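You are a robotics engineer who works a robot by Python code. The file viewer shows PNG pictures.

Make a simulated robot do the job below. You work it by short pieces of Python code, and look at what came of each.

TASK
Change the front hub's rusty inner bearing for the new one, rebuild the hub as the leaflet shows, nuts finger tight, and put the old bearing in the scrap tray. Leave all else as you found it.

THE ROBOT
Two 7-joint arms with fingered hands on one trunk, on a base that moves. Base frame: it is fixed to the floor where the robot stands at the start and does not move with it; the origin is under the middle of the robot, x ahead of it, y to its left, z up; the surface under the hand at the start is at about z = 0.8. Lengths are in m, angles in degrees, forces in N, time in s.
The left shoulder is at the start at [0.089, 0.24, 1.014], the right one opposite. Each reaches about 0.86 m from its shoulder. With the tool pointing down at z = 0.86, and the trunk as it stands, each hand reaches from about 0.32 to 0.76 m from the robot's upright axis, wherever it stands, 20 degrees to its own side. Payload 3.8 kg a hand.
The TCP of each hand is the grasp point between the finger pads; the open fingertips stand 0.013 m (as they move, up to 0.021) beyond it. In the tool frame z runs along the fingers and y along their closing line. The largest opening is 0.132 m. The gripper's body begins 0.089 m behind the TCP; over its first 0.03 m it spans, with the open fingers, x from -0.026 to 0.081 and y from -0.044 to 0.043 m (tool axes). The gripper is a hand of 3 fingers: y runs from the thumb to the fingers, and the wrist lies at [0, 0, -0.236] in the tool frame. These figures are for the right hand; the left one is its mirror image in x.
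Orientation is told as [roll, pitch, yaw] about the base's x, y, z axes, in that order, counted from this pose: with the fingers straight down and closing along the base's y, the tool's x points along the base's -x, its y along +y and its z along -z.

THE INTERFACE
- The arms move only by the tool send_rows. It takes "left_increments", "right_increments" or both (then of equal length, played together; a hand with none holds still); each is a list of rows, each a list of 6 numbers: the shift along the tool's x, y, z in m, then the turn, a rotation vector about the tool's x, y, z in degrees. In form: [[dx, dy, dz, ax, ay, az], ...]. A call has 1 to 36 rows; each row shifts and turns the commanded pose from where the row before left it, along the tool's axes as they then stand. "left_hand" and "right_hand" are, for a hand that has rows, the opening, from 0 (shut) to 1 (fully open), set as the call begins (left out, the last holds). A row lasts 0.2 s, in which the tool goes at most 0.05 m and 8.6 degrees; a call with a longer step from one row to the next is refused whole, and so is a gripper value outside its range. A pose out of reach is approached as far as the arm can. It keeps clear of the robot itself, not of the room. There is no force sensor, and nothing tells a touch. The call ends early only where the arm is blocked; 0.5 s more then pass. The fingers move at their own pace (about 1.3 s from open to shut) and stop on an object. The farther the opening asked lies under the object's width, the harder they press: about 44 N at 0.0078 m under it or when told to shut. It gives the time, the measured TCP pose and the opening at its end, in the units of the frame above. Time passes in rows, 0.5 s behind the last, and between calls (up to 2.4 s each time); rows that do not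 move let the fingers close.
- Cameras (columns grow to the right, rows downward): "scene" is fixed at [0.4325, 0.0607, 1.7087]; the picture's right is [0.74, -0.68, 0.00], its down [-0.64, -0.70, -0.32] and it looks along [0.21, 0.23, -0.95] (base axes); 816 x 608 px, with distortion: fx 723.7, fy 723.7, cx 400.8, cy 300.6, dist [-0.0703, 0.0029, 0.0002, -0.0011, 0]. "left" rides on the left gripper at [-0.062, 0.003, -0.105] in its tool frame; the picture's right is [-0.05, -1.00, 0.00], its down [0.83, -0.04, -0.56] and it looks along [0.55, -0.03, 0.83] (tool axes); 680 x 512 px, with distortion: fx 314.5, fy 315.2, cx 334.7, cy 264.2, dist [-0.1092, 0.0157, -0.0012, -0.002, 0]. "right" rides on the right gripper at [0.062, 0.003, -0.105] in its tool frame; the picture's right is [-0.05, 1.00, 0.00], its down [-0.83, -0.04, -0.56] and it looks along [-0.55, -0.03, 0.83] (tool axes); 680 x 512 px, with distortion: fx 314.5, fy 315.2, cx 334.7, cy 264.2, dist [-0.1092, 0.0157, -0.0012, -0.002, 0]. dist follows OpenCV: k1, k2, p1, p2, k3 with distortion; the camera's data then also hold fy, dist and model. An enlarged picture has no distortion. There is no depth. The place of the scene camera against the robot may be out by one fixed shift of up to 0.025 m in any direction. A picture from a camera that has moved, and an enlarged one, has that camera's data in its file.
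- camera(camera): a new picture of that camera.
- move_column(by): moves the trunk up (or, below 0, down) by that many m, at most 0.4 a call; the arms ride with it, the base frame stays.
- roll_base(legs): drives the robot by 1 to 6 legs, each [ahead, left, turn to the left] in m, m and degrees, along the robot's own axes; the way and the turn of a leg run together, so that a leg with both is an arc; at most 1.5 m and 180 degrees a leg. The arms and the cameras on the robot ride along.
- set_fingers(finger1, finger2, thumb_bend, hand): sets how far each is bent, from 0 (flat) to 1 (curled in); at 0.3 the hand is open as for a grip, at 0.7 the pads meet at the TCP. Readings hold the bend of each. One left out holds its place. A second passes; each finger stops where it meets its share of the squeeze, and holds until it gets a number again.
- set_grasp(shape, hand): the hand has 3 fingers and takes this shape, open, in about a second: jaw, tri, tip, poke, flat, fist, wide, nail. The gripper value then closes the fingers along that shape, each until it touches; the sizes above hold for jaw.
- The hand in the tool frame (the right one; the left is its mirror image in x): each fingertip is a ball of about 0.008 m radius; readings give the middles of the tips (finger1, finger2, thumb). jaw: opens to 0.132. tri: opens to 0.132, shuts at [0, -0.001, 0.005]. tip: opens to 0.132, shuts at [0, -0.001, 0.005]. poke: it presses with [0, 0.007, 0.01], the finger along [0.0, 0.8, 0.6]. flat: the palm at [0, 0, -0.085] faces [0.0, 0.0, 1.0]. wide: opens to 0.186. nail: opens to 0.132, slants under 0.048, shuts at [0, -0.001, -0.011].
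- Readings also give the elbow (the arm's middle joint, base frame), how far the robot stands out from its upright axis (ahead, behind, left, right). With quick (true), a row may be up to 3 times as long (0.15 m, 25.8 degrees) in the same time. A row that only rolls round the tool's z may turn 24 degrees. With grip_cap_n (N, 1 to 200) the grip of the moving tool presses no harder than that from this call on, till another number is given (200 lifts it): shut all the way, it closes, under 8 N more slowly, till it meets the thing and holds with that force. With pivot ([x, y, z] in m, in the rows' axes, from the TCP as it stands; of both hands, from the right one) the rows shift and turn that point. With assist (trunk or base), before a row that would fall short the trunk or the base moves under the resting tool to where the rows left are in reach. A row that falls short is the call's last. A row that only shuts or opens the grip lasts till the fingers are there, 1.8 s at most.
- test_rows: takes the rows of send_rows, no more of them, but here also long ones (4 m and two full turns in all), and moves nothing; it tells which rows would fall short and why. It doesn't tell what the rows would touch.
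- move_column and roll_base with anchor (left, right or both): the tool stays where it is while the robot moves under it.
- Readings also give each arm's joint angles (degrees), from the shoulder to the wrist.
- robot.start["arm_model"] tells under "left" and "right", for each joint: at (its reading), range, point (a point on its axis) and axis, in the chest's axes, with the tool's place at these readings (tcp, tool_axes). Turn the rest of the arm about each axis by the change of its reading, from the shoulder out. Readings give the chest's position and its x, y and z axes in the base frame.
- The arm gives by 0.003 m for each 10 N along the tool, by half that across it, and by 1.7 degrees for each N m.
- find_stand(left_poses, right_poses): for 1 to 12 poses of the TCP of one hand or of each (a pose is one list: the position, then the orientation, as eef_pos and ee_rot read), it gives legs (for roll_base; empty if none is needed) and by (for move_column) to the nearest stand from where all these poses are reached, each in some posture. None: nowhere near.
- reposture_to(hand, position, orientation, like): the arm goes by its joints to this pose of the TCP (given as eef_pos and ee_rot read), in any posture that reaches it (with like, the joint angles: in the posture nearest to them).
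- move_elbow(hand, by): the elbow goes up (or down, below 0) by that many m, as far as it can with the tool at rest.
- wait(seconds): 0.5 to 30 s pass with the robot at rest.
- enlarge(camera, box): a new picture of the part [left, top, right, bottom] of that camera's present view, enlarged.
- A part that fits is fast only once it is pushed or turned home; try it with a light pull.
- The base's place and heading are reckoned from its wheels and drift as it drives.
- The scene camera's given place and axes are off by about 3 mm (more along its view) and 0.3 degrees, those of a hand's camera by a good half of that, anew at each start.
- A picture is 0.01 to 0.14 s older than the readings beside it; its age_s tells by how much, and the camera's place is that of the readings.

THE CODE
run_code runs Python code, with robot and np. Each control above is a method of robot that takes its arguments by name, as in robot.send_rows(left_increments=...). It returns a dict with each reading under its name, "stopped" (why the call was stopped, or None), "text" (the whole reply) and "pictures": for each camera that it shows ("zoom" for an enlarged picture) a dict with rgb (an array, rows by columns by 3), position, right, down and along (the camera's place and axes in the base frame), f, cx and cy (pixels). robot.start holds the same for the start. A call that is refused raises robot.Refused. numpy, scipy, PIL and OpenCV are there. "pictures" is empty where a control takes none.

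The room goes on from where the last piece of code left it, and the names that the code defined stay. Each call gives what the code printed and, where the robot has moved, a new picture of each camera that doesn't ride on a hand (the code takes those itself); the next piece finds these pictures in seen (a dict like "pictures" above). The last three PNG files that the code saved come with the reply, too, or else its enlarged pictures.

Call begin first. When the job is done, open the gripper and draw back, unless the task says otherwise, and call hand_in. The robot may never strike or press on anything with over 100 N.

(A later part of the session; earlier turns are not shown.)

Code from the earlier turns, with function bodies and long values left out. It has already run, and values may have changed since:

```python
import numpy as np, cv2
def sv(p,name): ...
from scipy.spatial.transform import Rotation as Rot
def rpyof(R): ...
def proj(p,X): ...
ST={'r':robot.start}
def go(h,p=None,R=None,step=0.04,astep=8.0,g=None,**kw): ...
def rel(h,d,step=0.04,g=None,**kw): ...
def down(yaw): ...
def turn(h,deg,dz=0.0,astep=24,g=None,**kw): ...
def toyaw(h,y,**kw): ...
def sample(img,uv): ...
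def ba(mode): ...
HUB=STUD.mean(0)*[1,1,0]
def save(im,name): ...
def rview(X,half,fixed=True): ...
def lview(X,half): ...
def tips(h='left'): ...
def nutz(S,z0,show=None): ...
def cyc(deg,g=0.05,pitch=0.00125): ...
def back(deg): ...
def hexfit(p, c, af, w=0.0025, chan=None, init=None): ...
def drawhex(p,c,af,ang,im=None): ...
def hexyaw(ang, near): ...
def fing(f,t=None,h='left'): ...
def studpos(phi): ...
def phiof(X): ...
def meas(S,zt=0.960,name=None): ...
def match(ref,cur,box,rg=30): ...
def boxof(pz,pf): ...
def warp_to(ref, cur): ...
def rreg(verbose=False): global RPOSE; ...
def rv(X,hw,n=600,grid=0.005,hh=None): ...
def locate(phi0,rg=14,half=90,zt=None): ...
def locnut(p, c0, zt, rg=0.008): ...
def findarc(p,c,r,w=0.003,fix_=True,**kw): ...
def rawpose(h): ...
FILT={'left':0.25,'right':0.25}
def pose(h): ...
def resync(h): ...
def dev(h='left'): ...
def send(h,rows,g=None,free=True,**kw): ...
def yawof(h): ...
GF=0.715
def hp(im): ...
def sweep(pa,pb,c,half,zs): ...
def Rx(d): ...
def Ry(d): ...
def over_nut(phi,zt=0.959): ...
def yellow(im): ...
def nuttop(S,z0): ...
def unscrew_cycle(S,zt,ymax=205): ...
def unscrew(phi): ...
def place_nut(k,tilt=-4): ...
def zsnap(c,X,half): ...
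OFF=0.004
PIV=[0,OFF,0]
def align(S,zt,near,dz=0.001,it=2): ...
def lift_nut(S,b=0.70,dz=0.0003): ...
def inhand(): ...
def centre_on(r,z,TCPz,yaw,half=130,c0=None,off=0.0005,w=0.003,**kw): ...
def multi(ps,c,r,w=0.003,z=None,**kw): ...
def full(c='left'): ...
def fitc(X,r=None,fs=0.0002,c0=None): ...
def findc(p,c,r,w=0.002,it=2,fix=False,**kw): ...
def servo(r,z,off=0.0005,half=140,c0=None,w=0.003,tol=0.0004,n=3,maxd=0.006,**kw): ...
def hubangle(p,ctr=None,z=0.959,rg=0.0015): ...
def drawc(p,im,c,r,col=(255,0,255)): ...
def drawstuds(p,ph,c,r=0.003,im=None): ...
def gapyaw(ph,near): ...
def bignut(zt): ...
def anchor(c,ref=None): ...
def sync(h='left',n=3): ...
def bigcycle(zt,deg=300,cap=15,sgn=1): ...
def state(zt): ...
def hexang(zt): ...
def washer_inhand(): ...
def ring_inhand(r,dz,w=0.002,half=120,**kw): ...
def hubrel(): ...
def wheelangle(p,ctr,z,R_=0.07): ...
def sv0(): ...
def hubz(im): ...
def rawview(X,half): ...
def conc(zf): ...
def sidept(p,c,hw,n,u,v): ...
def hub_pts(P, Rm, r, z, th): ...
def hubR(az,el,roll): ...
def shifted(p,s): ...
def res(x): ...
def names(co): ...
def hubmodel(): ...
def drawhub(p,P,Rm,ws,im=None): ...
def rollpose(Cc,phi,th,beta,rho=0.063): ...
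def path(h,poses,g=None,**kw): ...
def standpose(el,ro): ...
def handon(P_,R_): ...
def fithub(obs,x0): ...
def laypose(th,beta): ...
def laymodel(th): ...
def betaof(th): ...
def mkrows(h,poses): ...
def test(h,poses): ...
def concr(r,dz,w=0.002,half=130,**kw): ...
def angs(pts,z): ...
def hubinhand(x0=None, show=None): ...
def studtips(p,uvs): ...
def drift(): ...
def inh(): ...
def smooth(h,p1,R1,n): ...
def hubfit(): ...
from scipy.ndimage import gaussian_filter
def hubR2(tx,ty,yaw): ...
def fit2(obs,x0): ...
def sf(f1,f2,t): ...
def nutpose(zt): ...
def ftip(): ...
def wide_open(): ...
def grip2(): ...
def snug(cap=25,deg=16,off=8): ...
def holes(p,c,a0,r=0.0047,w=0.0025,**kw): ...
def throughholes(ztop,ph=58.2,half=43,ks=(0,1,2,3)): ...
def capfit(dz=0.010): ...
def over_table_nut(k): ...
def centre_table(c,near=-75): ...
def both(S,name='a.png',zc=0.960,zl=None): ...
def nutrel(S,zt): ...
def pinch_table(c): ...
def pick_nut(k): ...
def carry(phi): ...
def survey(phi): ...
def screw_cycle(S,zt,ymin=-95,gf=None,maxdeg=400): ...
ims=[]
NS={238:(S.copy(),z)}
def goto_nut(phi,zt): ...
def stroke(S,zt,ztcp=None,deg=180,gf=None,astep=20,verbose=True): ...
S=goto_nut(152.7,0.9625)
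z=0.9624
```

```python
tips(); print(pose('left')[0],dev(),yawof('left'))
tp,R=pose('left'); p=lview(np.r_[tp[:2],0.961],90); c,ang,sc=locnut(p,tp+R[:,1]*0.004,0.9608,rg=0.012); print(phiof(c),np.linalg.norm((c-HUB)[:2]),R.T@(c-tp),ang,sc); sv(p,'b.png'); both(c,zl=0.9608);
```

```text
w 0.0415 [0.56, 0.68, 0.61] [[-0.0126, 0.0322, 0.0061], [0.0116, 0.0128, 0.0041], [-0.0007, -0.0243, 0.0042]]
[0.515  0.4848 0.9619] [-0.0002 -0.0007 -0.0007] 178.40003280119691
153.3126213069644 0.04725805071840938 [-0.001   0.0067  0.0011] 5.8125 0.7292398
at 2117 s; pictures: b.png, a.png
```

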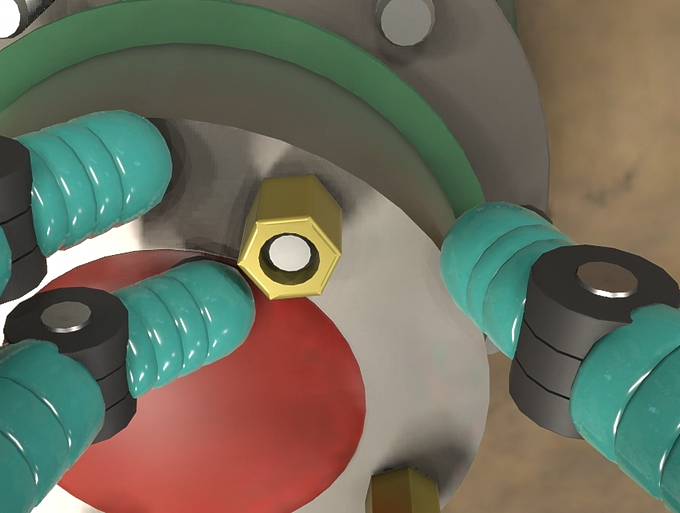

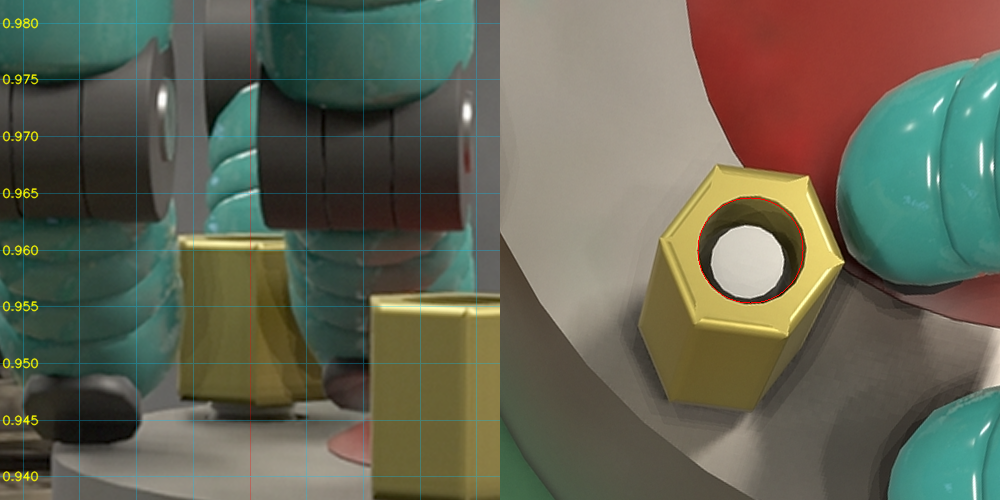

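```python
rel('left',[0,0,0.008],step=0.002,free=False); fing(0.61); tips()
old=pose('left')[0]; print(sync('left',8), pose('left')[0]-old)
ZMIN=0.9630
def pinch(gf):
    fing(0.655); sf(0.665,0.665,0.69); sf(0.69,0.69,0.70); w=ST['r']['left_grip_width']; b=ST['r']['left_bend']
    if w<0.005 or abs(b[0]-b[1])>0.035: return False
    fing(gf); b=ST['r']['left_bend']
    return ST['r']['left_grip_width']>0.0025 and abs(b[0]-b[1])<0.045
def approach(S,zt,near,ztcp):
    p0,R=pose('left')
    if p0[2]<0.969: rel('left',[0,0,0.969-p0[2]],step=0.0035,free=False)
    turn('left',near-yawof('left'),pivot=PIV)
    c,ang,p=nutrel(S,zt); y=hexyaw(ang,near); toyaw('left',y,pivot=PIV,free=False); R=down(y)
    go('left',np.r_[c[:2],ztcp]-R[:,1]*OFF,R,step=0.004)
    for k in range(3):
        c,ang,p=nutrel(c,zt); tp,R=pose('left'); e=(c-tp-R[:,1]*OFF)*[1,1,0]
        if np.linalg.norm(e)<0.0005: break
        assert np.linalg.norm(e)<0.004
        rel('left',e,free=False)
    return c,ang,y
def stroke(S,zt,deg=180,gf=0.708,astep=20):
    zt_=max(ZMIN,zt+0.002); c,a0,y=approach(S,zt,phiof(S)%180,zt_)
    if not pinch(gf):
        tips(); both(c,zl=zt); fing(0.61); raise Exception('poor pinch')
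    w0=ST['r']['left_grip_width']; deg=min(deg,y+120)
    dz=-min(0.00125*deg/360,max(0,zt_-ZMIN))
    turn('left',-deg,dz=dz,astep=astep,pivot=PIV,free=False); w1=ST['r']['left_grip_width']; d=dev()
    fing(0.61)
    p=lview(np.r_[c[:2],zt],70); S2,ang,sc=locnut(p,c,max(0.959,zt-0.0006),rg=0.01); z,im=nuttop(S2,zt)
    print('deg %.0f w %.4f %.4f top %.4f phi %.1f ang %.1f->%.1f lag %.0f sc %.2f'%(deg,w0,w1,z,phiof(S2),a0,ang,(ang-(a0-deg)+30)%60-30,sc),d)
    return S2,z,im
S=c; z=0.9606
S,zz,im=stroke(S,z); z-=0.000625
NS[148]=(S.copy(),z); both(S,zl=z);
```

```text
w 0.0334 [0.61, 0.61, 0.61] [[-0.0127, 0.0232, 0.006], [0.012, 0.0238, 0.0063], [-0.0007, -0.0243, 0.0042]]
[0.     0.0001 0.0001] [ 0.0001 -0.0001  0.0003]
deg 180 w 0.0080 0.0076 top 0.9602 phi 153.6 ang 6.2->11.3 lag 5 sc 0.77 [-0.0024  0.0002  0.0005]
at 2132 s; pictures: scene, a.png
```

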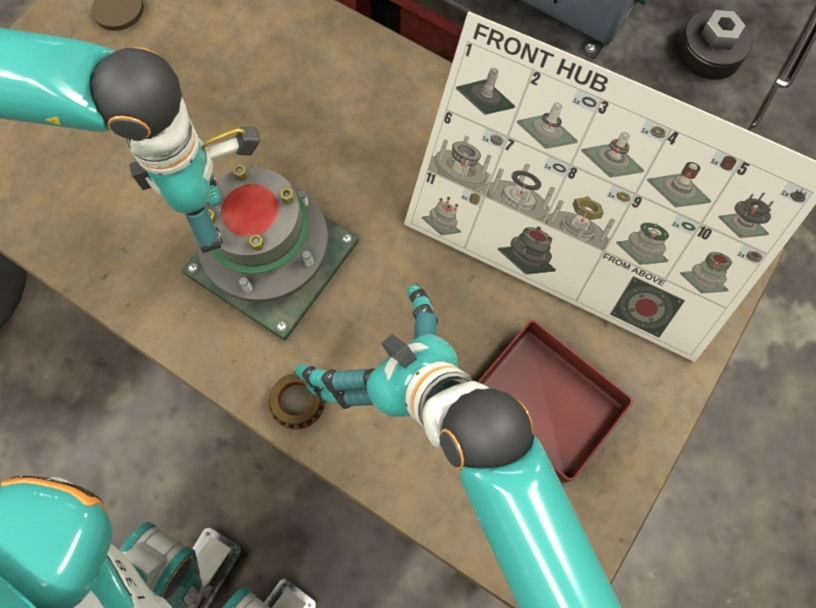

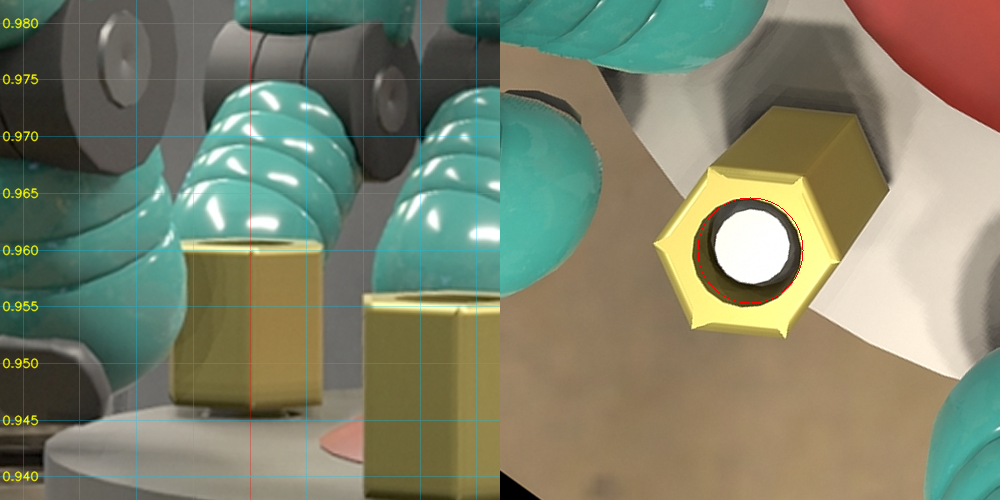

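```python
def goto_nut(phi,zt):
    p0,R=pose('left'); go('left',np.r_[p0[:2],0.995],R,step=0.012)
    S=studpos(phi); R=down(yawof('left'))
    go('left',np.r_[S[:2],0.995]+R[:,0]*0.002-R[:,1]*0.002,R,step=0.025)
    go('left',np.r_[S[:2],0.980]-R[:,1]*0.003,R,step=0.008); sync('left',6)
    p=lview(np.r_[S[:2],zt],80); c,ang,sc=locnut(p,S,zt,rg=0.008); print('found',phiof(c),np.linalg.norm((c-HUB)[:2]),sc)
    assert sc>0.25 and np.linalg.norm((c-S)[:2])<0.006
    go('left',np.r_[c[:2],0.970]-R[:,1]*OFF,R,step=0.005); return c
S=goto_nut(333.6,0.9625); z=0.9624
for i in range(4):
    S,zz,im=stroke(S,z); z-=0.000625
NS[328]=(S.copy(),z); both(S,zl=z);
```

```text
found -28.52965233048891 0.04470155882510338 0.70678985
deg 180 w 0.0101 0.0108 top 0.9619 phi -28.5 ang 0.4->10.3 lag 10 sc 0.68 [ 0.001   0.0009 -0.0007]
deg 180 w 0.0104 0.0077 top 0.9615 phi -29.2 ang 14.6->12.0 lag -3 sc 0.81 [ 0.001  -0.0001 -0.0009]
deg 180 w 0.0069 0.0075 top 0.9610 phi -28.4 ang 12.0->17.6 lag 6 sc 0.76 [0.001  0.0015 0.0008]
deg 180 w 0.0080 0.0084 top 0.9606 phi -29.0 ang 16.5->18.4 lag 2 sc 0.87 [0.0004 0.0008 0.0006]
at 2188 s; pictures: scene, a.png
```

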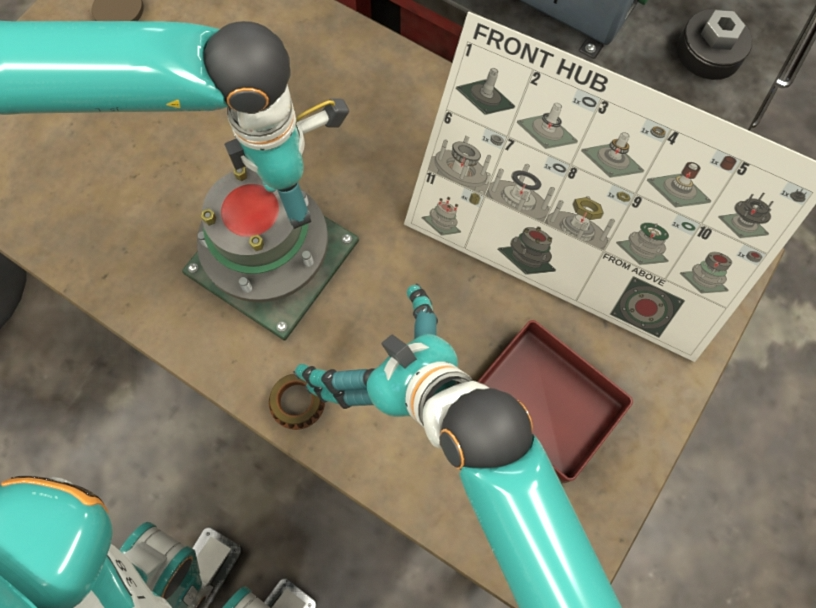

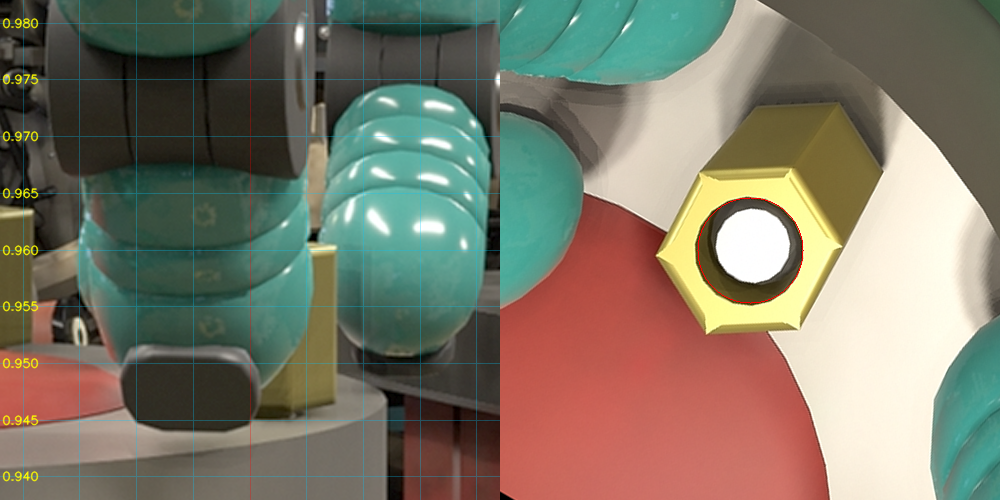

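```python
def tstroke(S,zt,deg=180,gf=0.712,stp=20,ztcp=None,maxlag=28):
    c,a0,y=approach(S,zt,phiof(S)%180,ztcp or ZMIN)
    if not pinch(gf):
        tips(); both(c,zl=zt); fing(0.61); raise Exception('poor pinch')
    tot=0; lag=0; log=[]; ims=[]
    while tot<deg and yawof('left')-stp>-122:
        turn('left',-stp,astep=stp/2,pivot=PIV,free=False); tot+=stp
        tp,R=pose('left'); X=np.r_[(tp+R[:,1]*OFF)[:2],zt]; p=lview(X,60); c2,ang,sc=hexfit(p,X,0.013,w=0.0015)
        l=ang-(a0-tot); lag=lag+((l-lag+25)%60-25)
        log.append('%d:%.0f(w%.1f)'%(tot,lag,ST['r']['left_grip_width']*1000)); ims.append(cv2.resize(p['rgb'][100:420,170:490],(240,240)))
        if lag>maxlag or ST['r']['left_grip_width']<0.002: break
    d=dev(); fing(0.61)
    p=lview(np.r_[c[:2],zt],70); S2,ang,sc=locnut(p,c,max(0.959,zt-0.0005),rg=0.01)
    print(' '.join(log)); print('tot %d phi %.1f ang %.1f->%.1f final lag %.0f'%(tot,phiof(S2),a0,ang,lag+((ang-(a0-tot)-lag+30)%60-30)),d)
    ims+= [np.zeros((240,240,3),np.uint8)]*(10-len(ims)); save(np.vstack([np.hstack(ims[:5]),np.hstack(ims[5:10])]),'b.png')
    return S2,ang
S,ang=tstroke(S,0.9598); both(S,zl=0.9595);
```

```text
20:0(w6.4) 40:14(w5.8) 60:41(w5.7)
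tot 60 phi -28.2 ang 18.8->23.2 final lag 64 [-0.0015 -0.0015 -0.0013]
at 2201 s; pictures: scene, b.png, a.png
```

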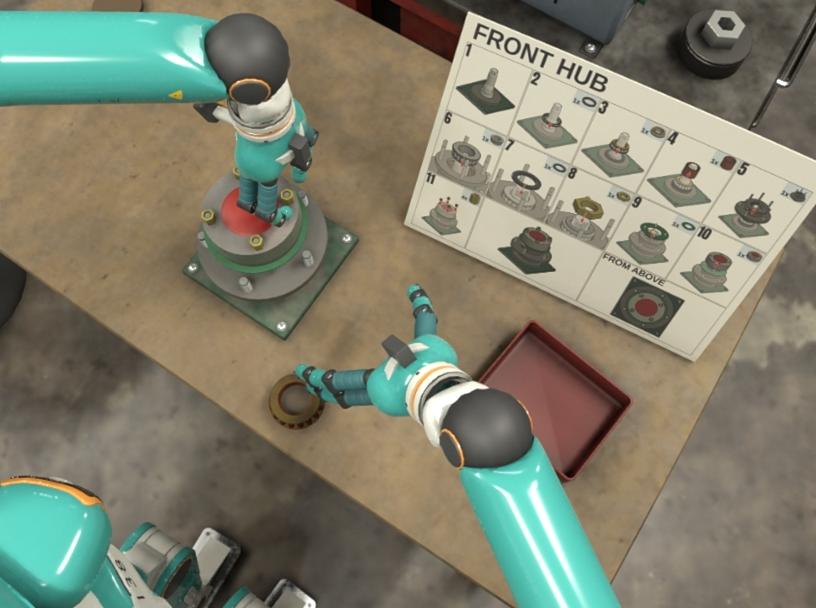

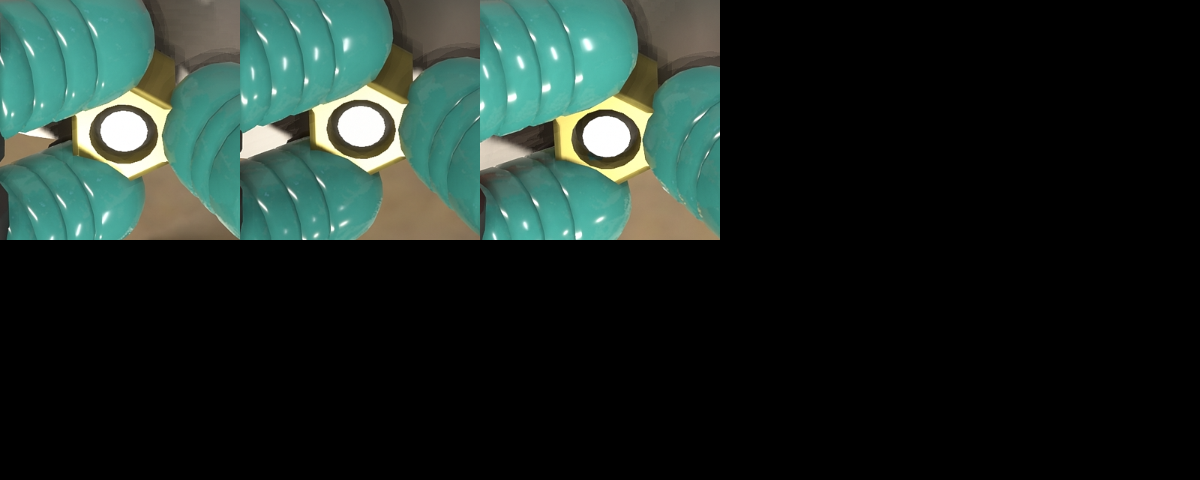

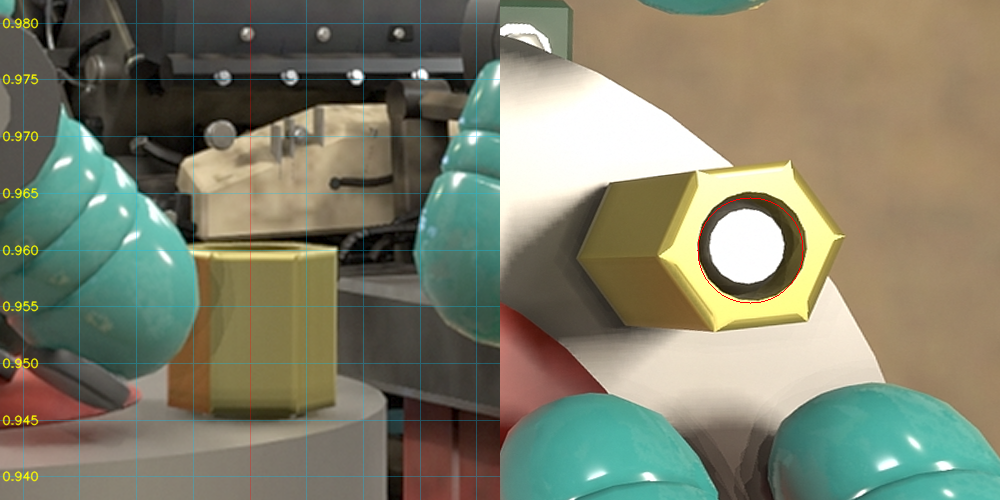

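```python
def hexang_masked(p,X):
    c,r,e=findc(p,X,0.0043,w=0.0012,it=2,fix=True)
    img=gaussian_filter(p['rgb'].astype(float),(1.0,1.0,0)); af=0.013; s=np.linspace(-0.45,0.45,15)*af/np.sqrt(3); sc=[]
    teal=lambda v:(v[:,2]-v[:,0]>12)
    A=np.arange(0,60,1.0)
    for a0 in A:
        best=0
        for da in (-0.0002,0,0.0002):
            a=np.radians(a0+60*np.arange(6)); n=np.c_[np.cos(a),np.sin(a),0*a]; t=np.c_[-np.sin(a),np.cos(a),0*a]
            B=c+n[:,None]*(af/2+da)+t[:,None]*s[None,:,None]; d=n[:,None]*0.0003
            vi=sample(img,proj(p,(B-d).reshape(-1,3))); vo=sample(img,proj(p,(B+d).reshape(-1,3)))
            isnut=(vi[:,1]-vi[:,2]>25)&(vi[:,0]>=vi[:,1]-3)
            yo=np.clip((vo[:,1]-vo[:,2])/25,0,1)*(vo[:,0]>=vo[:,1]-3)
            g=np.sqrt(np.linalg.norm(vi-vo,axis=1))*isnut*np.where(teal(vo),0.25,1.0)
            best=max(best,g.mean())
        sc.append(best)
    return c,A[int(np.argmax(sc))],max(sc)
def tstroke(S,zt,deg=180,gf=0.712,stp=20,ztcp=None,maxlag=100):
    c,a0,y=approach(S,zt,phiof(S)%180,ztcp or ZMIN)
    if not pinch(gf):
        tips(); both(c,zl=zt); fing(0.61); raise Exception('poor pinch')
    tot=0; lag=0; log=[]; ims=[]
    while tot<deg and yawof('left')-stp>-122:
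        turn('left',-stp,astep=stp/2,pivot=PIV,free=False); tot+=stp
        tp,R=pose('left'); X=np.r_[(tp+R[:,1]*OFF)[:2],zt]; p=lview(X,60)
        try: c2,ang,sc=hexang_masked(p,X)
        except Exception as ex: ang=a0-tot+lag
        l=ang-(a0-tot); lag=lag+((l-lag+25)%60-25)
        log.append('%d:%.0f(w%.1f)'%(tot,lag,ST['r']['left_grip_width']*1000)); ims.append(cv2.resize(p['rgb'][100:420,170:490],(240,240)))
        if lag>maxlag or ST['r']['left_grip_width']<0.002: break
    d=dev(); fing(0.61)
    p=lview(np.r_[c[:2],zt],70); S2,ang,sc=locnut(p,c,max(0.959,zt-0.0005),rg=0.01)
    print(' '.join(log)); print('tot %d phi %.1f ang %.1f->%.1f final lag %.0f'%(tot,phiof(S2),a0,ang,lag+((ang-(a0-tot)-lag+30)%60-30)),d)
    ims+= [np.zeros((240,240,3),np.uint8)]*(10-len(ims)); save(np.vstack([np.hstack(ims[:5]),np.hstack(ims[5:10])]),'b.png')
    return S2,ang
S,ang=tstroke(S,0.9597); both(S,zl=0.9592);
```

```text
20:8(w7.1) 40:2(w0.0)
tot 40 phi -25.9 ang 21.8->51.4 final lag 10 [ 0.002   0.0003 -0.0003]
at 2211 s; pictures: scene, b.png, a.png
```

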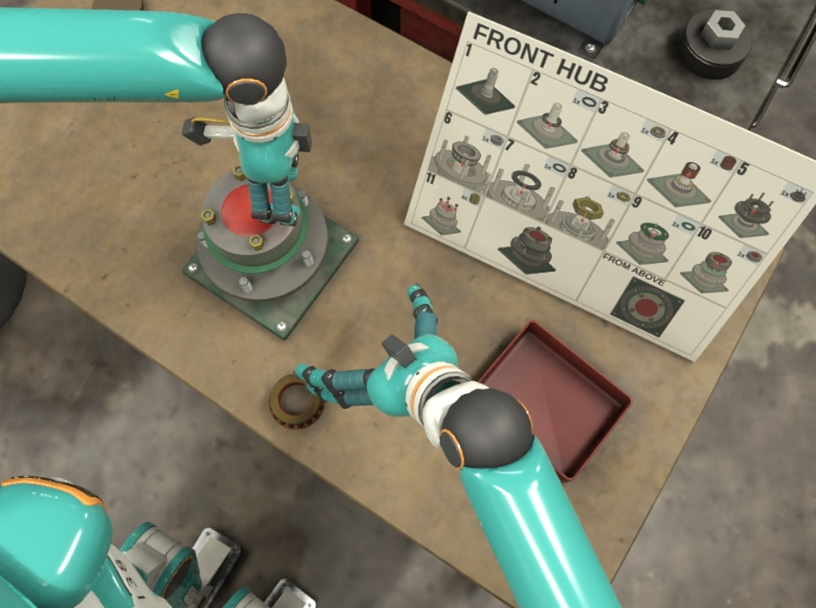

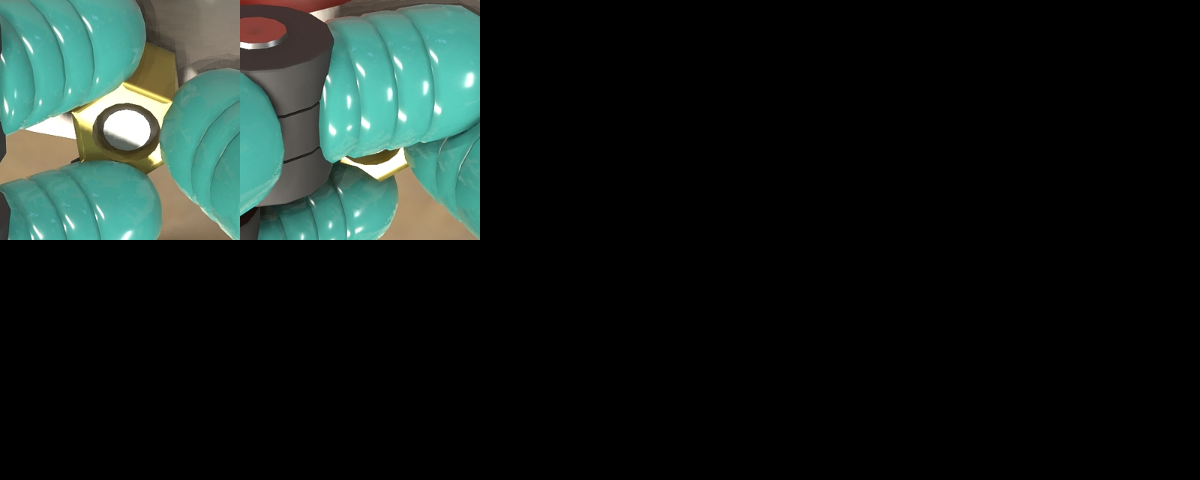

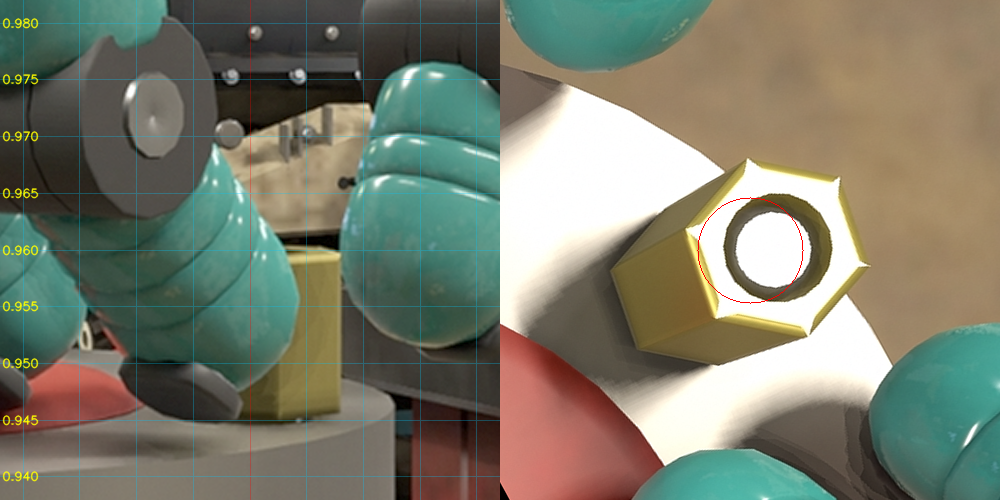

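```python
S,ang=tstroke(S,0.9596,gf=0.70,ztcp=0.9620); both(S,zl=0.9592);
```

```text
20:-2(w7.5) 40:13(w7.1) 60:13(w7.0) 80:-2(w7.1) 100:-6(w7.0) 120:-3(w7.2) 140:5(w7.1) 160:0(w7.1) 180:10(w7.1)
tot 180 phi -28.1 ang 3.8->8.6 final lag 5 [-0.      0.0008  0.0006]
at 2227 s; pictures: scene, b.png, a.png
```

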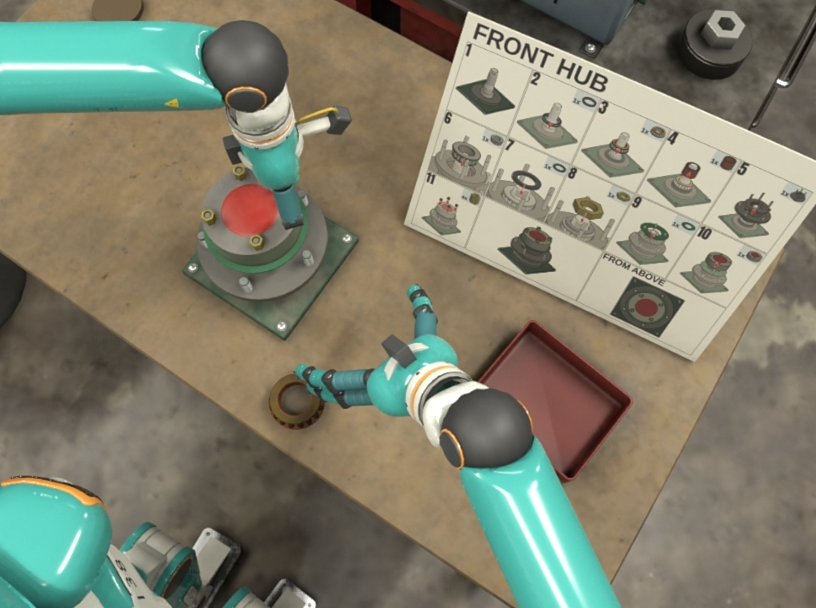

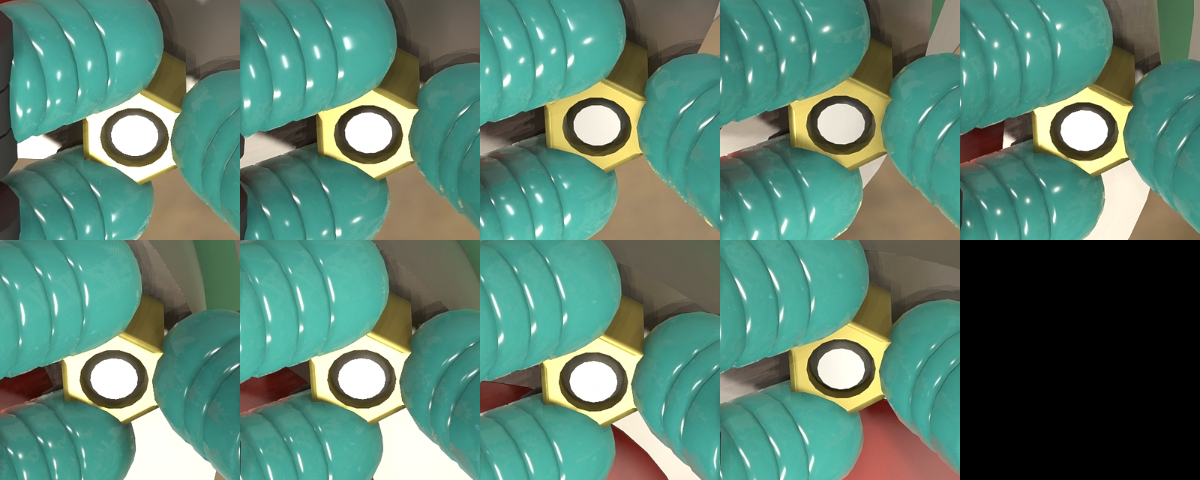

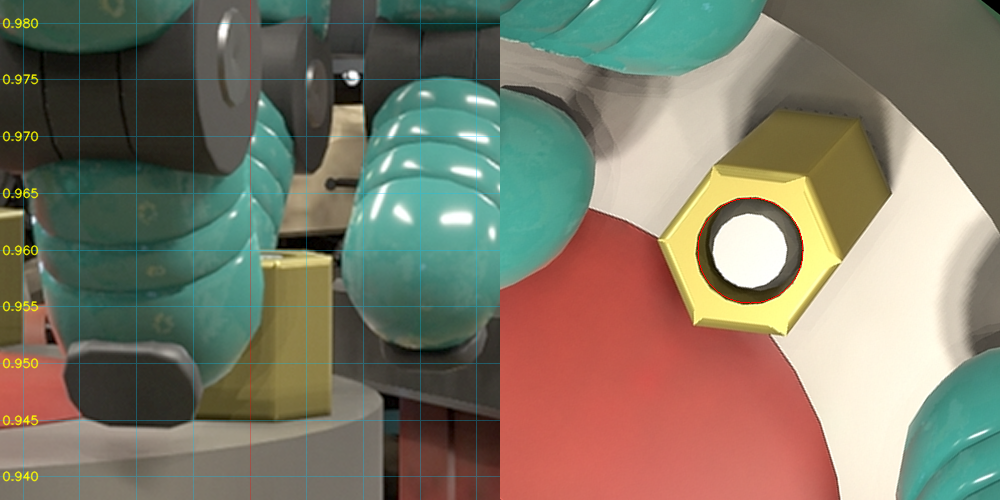

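```python
S,ang=tstroke(S,0.9592,gf=0.703,ztcp=0.9618,maxlag=45); both(S,zl=0.9592);
```

```text
20:5(w8.0) 40:10(w8.1) 60:0(w7.0) 80:12(w7.9) 100:20(w8.5) 120:12(w9.2) 140:39(w16.7) 160:14(w5.9) 180:26(w6.7)
tot 180 phi -27.6 ang 12.6->34.3 final lag 22 [-0.     -0.0006  0.    ]
at 2247 s; pictures: scene, b.png, a.png
```

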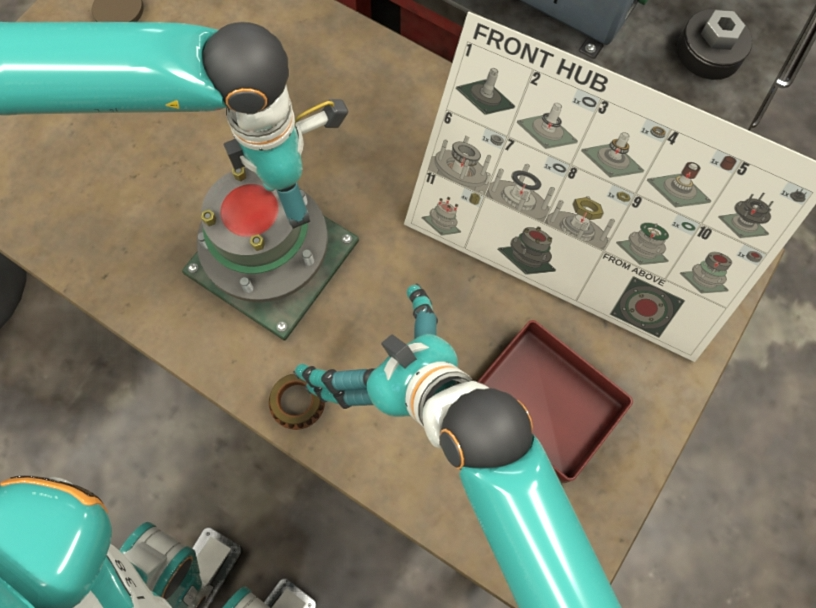

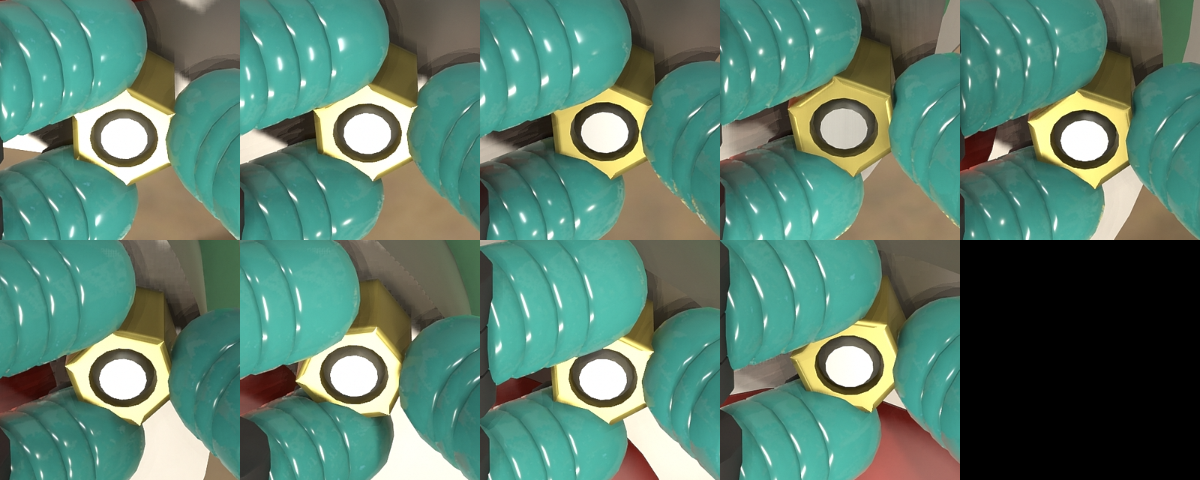

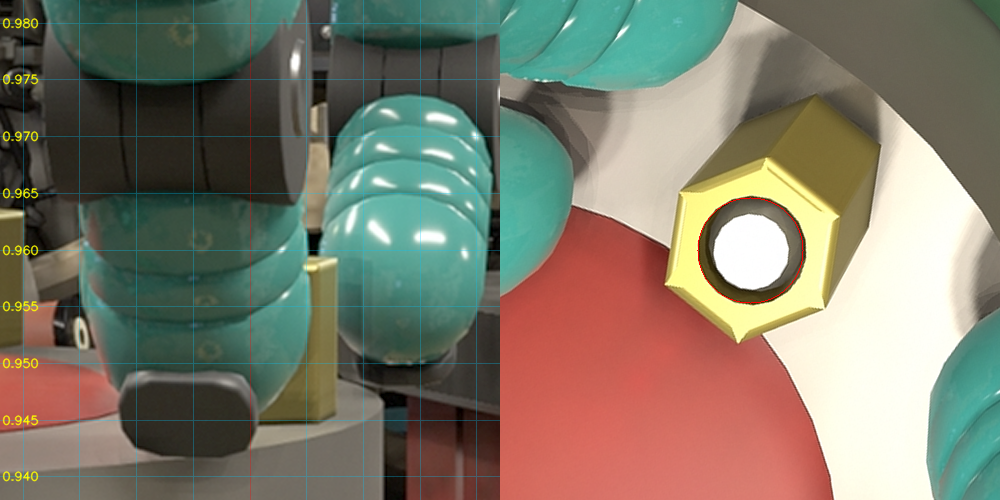

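```python
S,ang=tstroke(S,0.959,deg=45,stp=15,gf=0.72,ztcp=0.9612,maxlag=45); both(S,zl=0.959);
```

```text
w 0.0018 [0.72, 0.7, 0.7] [[-0.0122, 0.0047, 0.0039], [0.012, 0.0086, 0.0043], [0.0002, -0.0084, 0.0027]]
Traceback (most recent call last):
  File "code254", line 1, in <module>
    S,ang=tstroke(S,0.959,deg=45,stp=15,gf=0.72,ztcp=0.9612,maxlag=45); both(S,zl=0.959);
          ~~~~~~~^^^^^^^^^^^^^^^^^^^^^^^^^^^^^^^^^^^^^^^^^^^^^^^^^^^^^
  File "code251", line 21, in tstroke
    tips(); both(c,zl=zt); fing(0.61); raise Exception('poor pinch')
                                       ^^^^^^^^^^^^^^^^^^^^^^^^^^^^^
Exception: poor pinch
at 2264 s; pictures: scene, a.png
```

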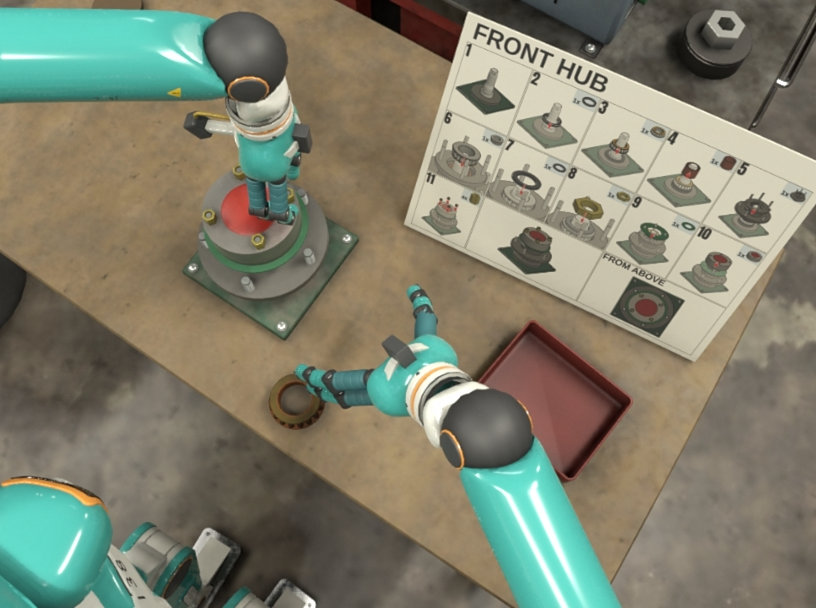

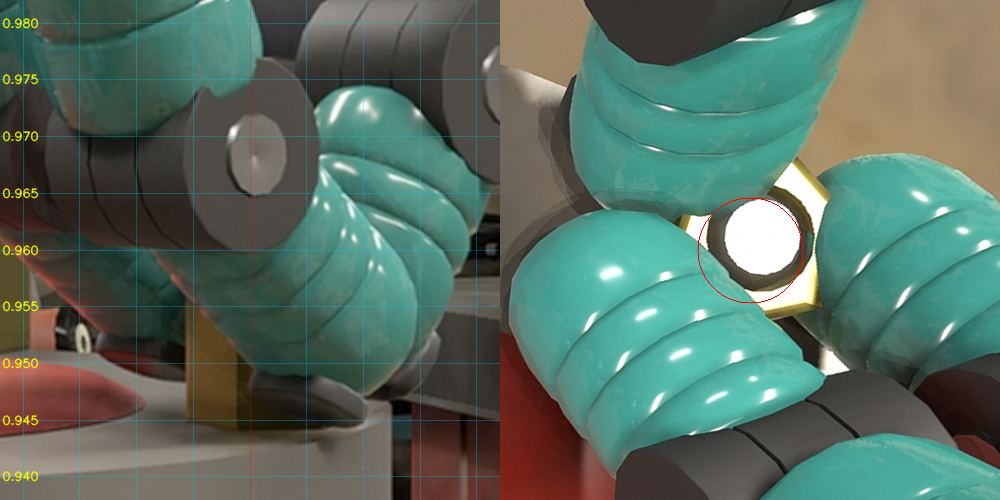

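```python
tips(); p0,R=pose('left'); go('left',np.r_[p0[:2],0.985],R,step=0.004,free=False); fing(0.61)
print(FILT); FILT['left']=0.0
turn('left',94-yawof('left'),pivot=PIV,free=False); fing(0.69); tips()
tp,R=pose('left'); print(tp,rpyof(R),ST['r']['left_ee_rot'])
save(rv(np.r_[tp[:2],0.968],0.03,900,0.002,0.027),'a.png')
ds=[]
for k in range(10):
    rel('left',[0,0,0.002*(-1)**k],free=False); pr,Rr=rawpose('left'); ds.append(np.r_[dev(),np.degrees(Rot.from_matrix(Rr@pose('left')[1].T).as_rotvec())])
print(np.mean(ds,0),np.std(ds,0))
```

```text
w 0.0327 [0.61, 0.61, 0.61] [[-0.0108, 0.0219, 0.0061], [0.0116, 0.0223, 0.005], [-0.0002, -0.024, 0.0046]]
{'left': 0.25, 'right': 0.25}
w 0.0082 [0.69, 0.69, 0.69] [[-0.012, 0.0097, 0.0045], [0.0123, 0.009, 0.0053], [-0.0004, -0.0113, 0.0043]]
[0.5998 0.4391 0.985 ] [ 0.0212  0.0132 94.    ] [0.1, 0.0, 94.0]
[ 0.      0.0001 -0.0004  0.0177  0.0802 -0.    ] [0.0006 0.0006 0.0006 0.0299 0.0021 0.    ]
at 2274 s; pictures: scene, a.png
```

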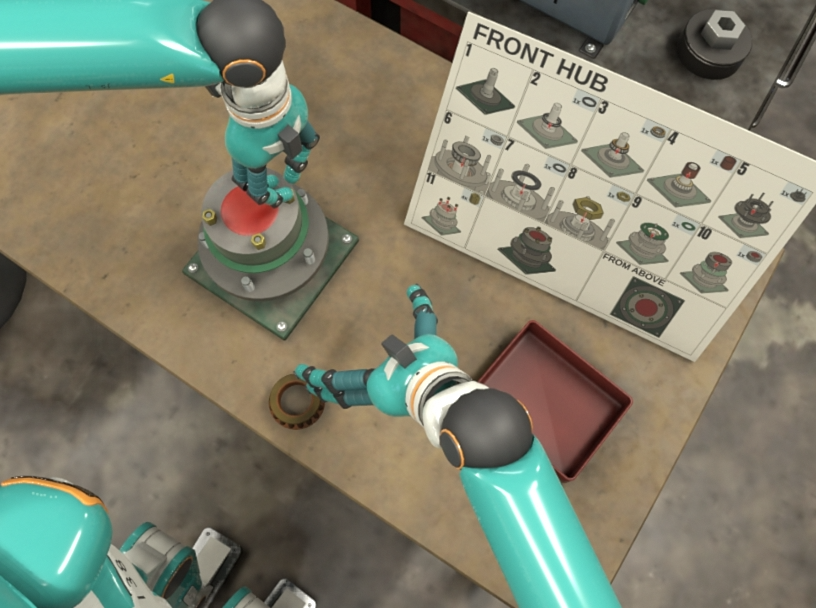

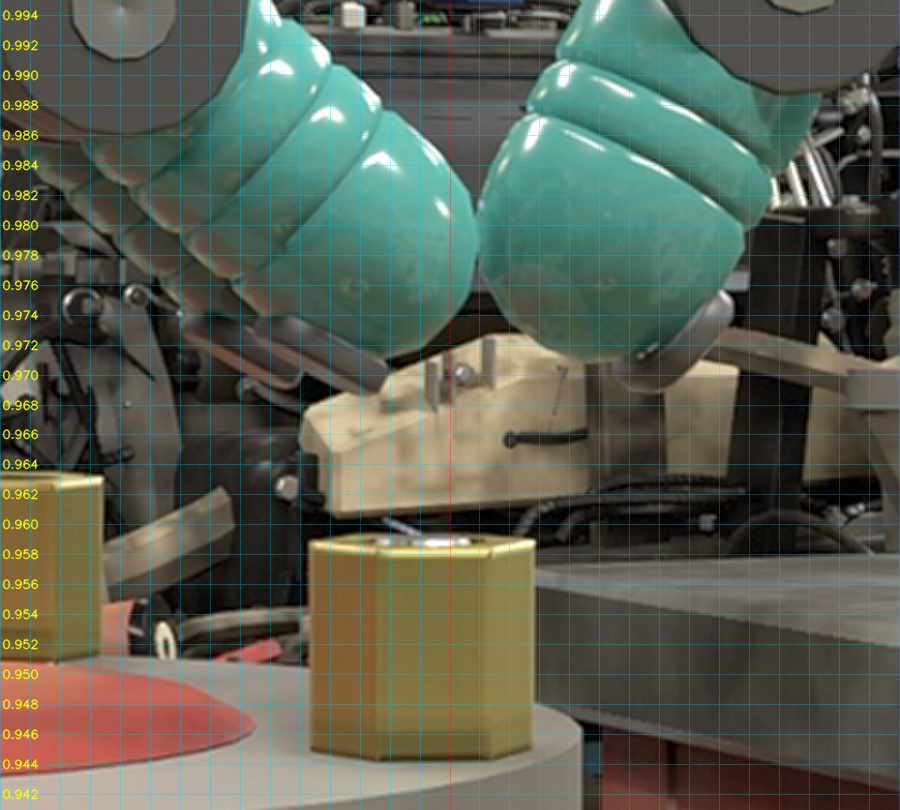

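```python
def tstroke(S,zt,near,deg=140,gf=0.703,stp=20,ztcp=0.9618,maxlag=45):
    c,a0,y=approach(S,zt,near,ztcp)
    if not pinch(gf):
        tips(); both(c,zl=zt); fing(0.61); raise Exception('poor pinch')
    tot=0; lag=0; log=[]; ims=[]
    tp,R=pose('left'); p=lview(np.r_[(tp+R[:,1]*OFF)[:2],zt],60); ims.append(cv2.resize(p['rgb'][100:420,170:490],(240,240)))
    while tot<deg and yawof('left')-stp>-122:
        turn('left',-stp,astep=stp/2,pivot=PIV,free=False); tot+=stp
        tp,R=pose('left'); X=np.r_[(tp+R[:,1]*OFF)[:2],zt]; p=lview(X,60)
        try: c2,ang,sc=hexang_masked(p,X)
        except Exception as ex: ang=a0-tot+lag
        l=ang-(a0-tot); lag=lag+((l-lag+20)%60-20)
        w=ST['r']['left_grip_width']; log.append('%d:%.0f(w%.1f)'%(tot,lag,w*1000)); ims.append(cv2.resize(p['rgb'][100:420,170:490],(240,240)))
        if lag>maxlag or w<0.002 or w>0.013: break
    d=dev(); fing(0.63); rel('left',[0,0,0.005],step=0.0025,free=False); fing(0.61)
    p=lview(np.r_[c[:2],zt],70); S2,ang,sc=locnut(p,c,max(0.959,zt-0.0005),rg=0.01)
    print('y',y,' '.join(log)); print('tot %d phi %.1f ang %.1f->%.1f final lag %.0f'%(tot,phiof(S2),a0,ang,lag+((ang-(a0-tot)-lag+30)%60-30)),d)
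    ims+= [np.zeros((240,240,3),np.uint8)]*(10-len(ims)); save(np.vstack([np.hstack(ims[:5]),np.hstack(ims[5:10])]),'b.png')
    return S2,ang
fing(0.61); turn('left',-50-yawof('left'),pivot=PIV,free=False)
p=lview(np.r_[S[:2],0.959],80); c,ang,sc=locnut(p,S,0.959,rg=0.01); print(phiof(c),ang,sc); assert sc>0.25
p0,R=pose('left'); go('left',np.r_[c[:2],0.970]-R[:,1]*OFF,R,step=0.005)
S,ang=tstroke(c,0.959,-50,deg=45,stp=15,gf=0.715); both(S,zl=0.959);
```

```text
-25.49103780751286 26.812500000000004 0.7912805
y -62.625 15:20(w4.4) 30:47(w1.0)
tot 30 phi -25.0 ang 26.6->18.8 final lag 22 [-0.0023  0.0007  0.0005]
at 2290 s; pictures: scene, b.png, a.png
```

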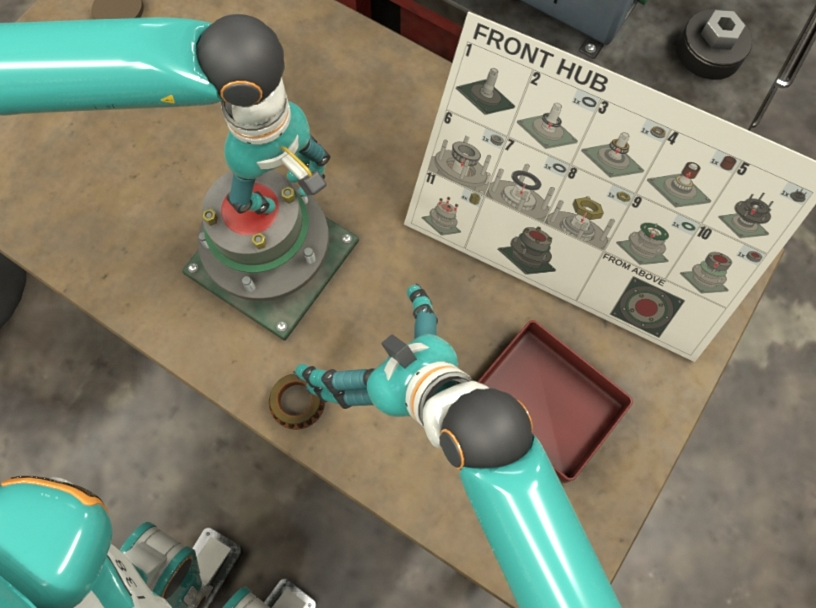

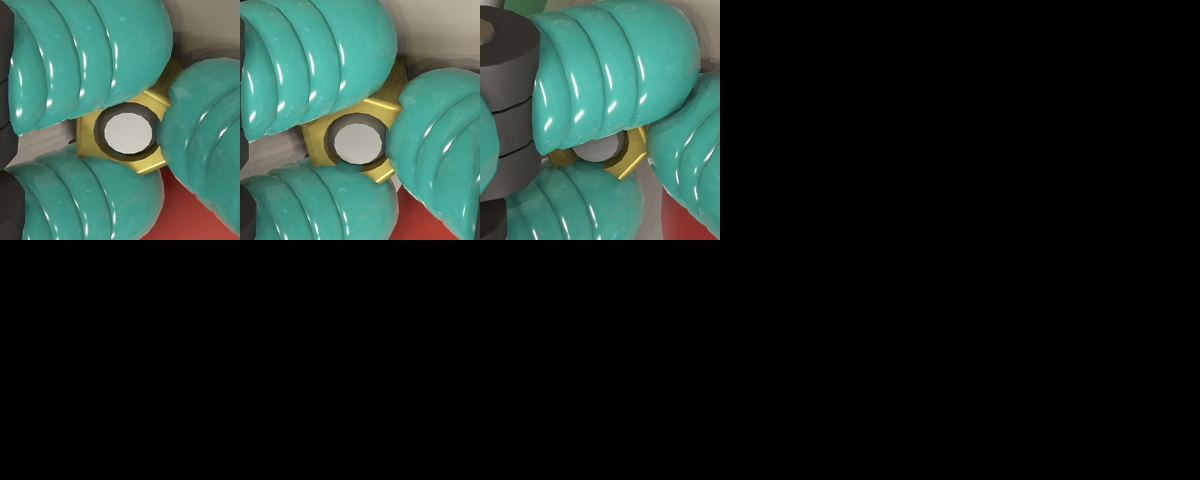

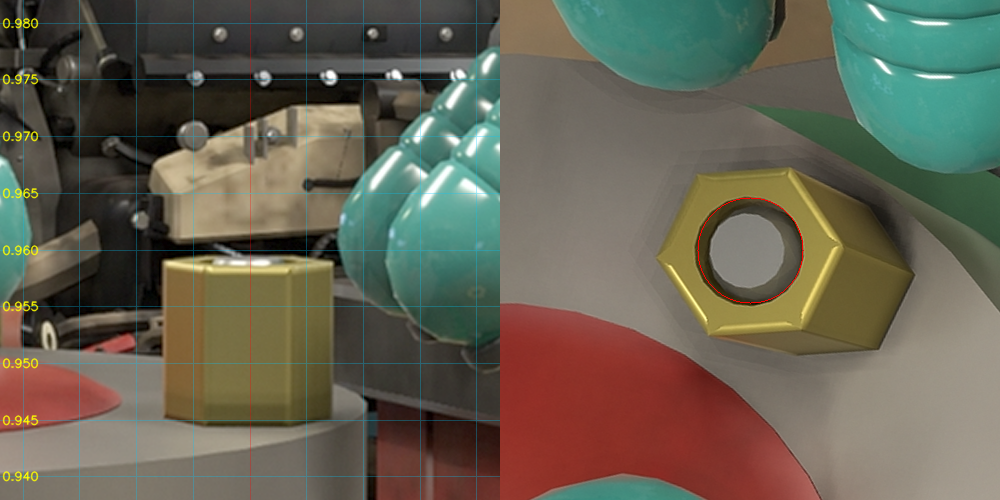

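```python
print('rel',(ang-phiof(S))%60)
for i in range(3):
    S,ang=tstroke(S,0.959,-50,deg=30,stp=15,gf=0.71,ztcp=0.9614); print('rel',(ang-phiof(S))%60)
both(S,zl=0.959);
```

```text
rel 43.727078639183276
y -70.3125 15:8(w0.2)
tot 15 phi -23.0 ang 19.5->15.2 final lag 11 [-0.0004 -0.0005  0.0003]
rel 38.19018396557513
y -75.1875 15:13(w7.1) 30:40(w3.9)
tot 30 phi -23.2 ang 15.9->6.4 final lag 20 [-0.0003  0.0001 -0.0003]
rel 29.612971023962835
y -24.0 15:20(w5.7) 30:48(w1.4)
tot 30 phi -20.5 ang 6.8->10.5 final lag 34 [-0.0029 -0.0001  0.0007]
rel 30.955062982257008
at 2333 s; pictures: scene, b.png, a.png
```

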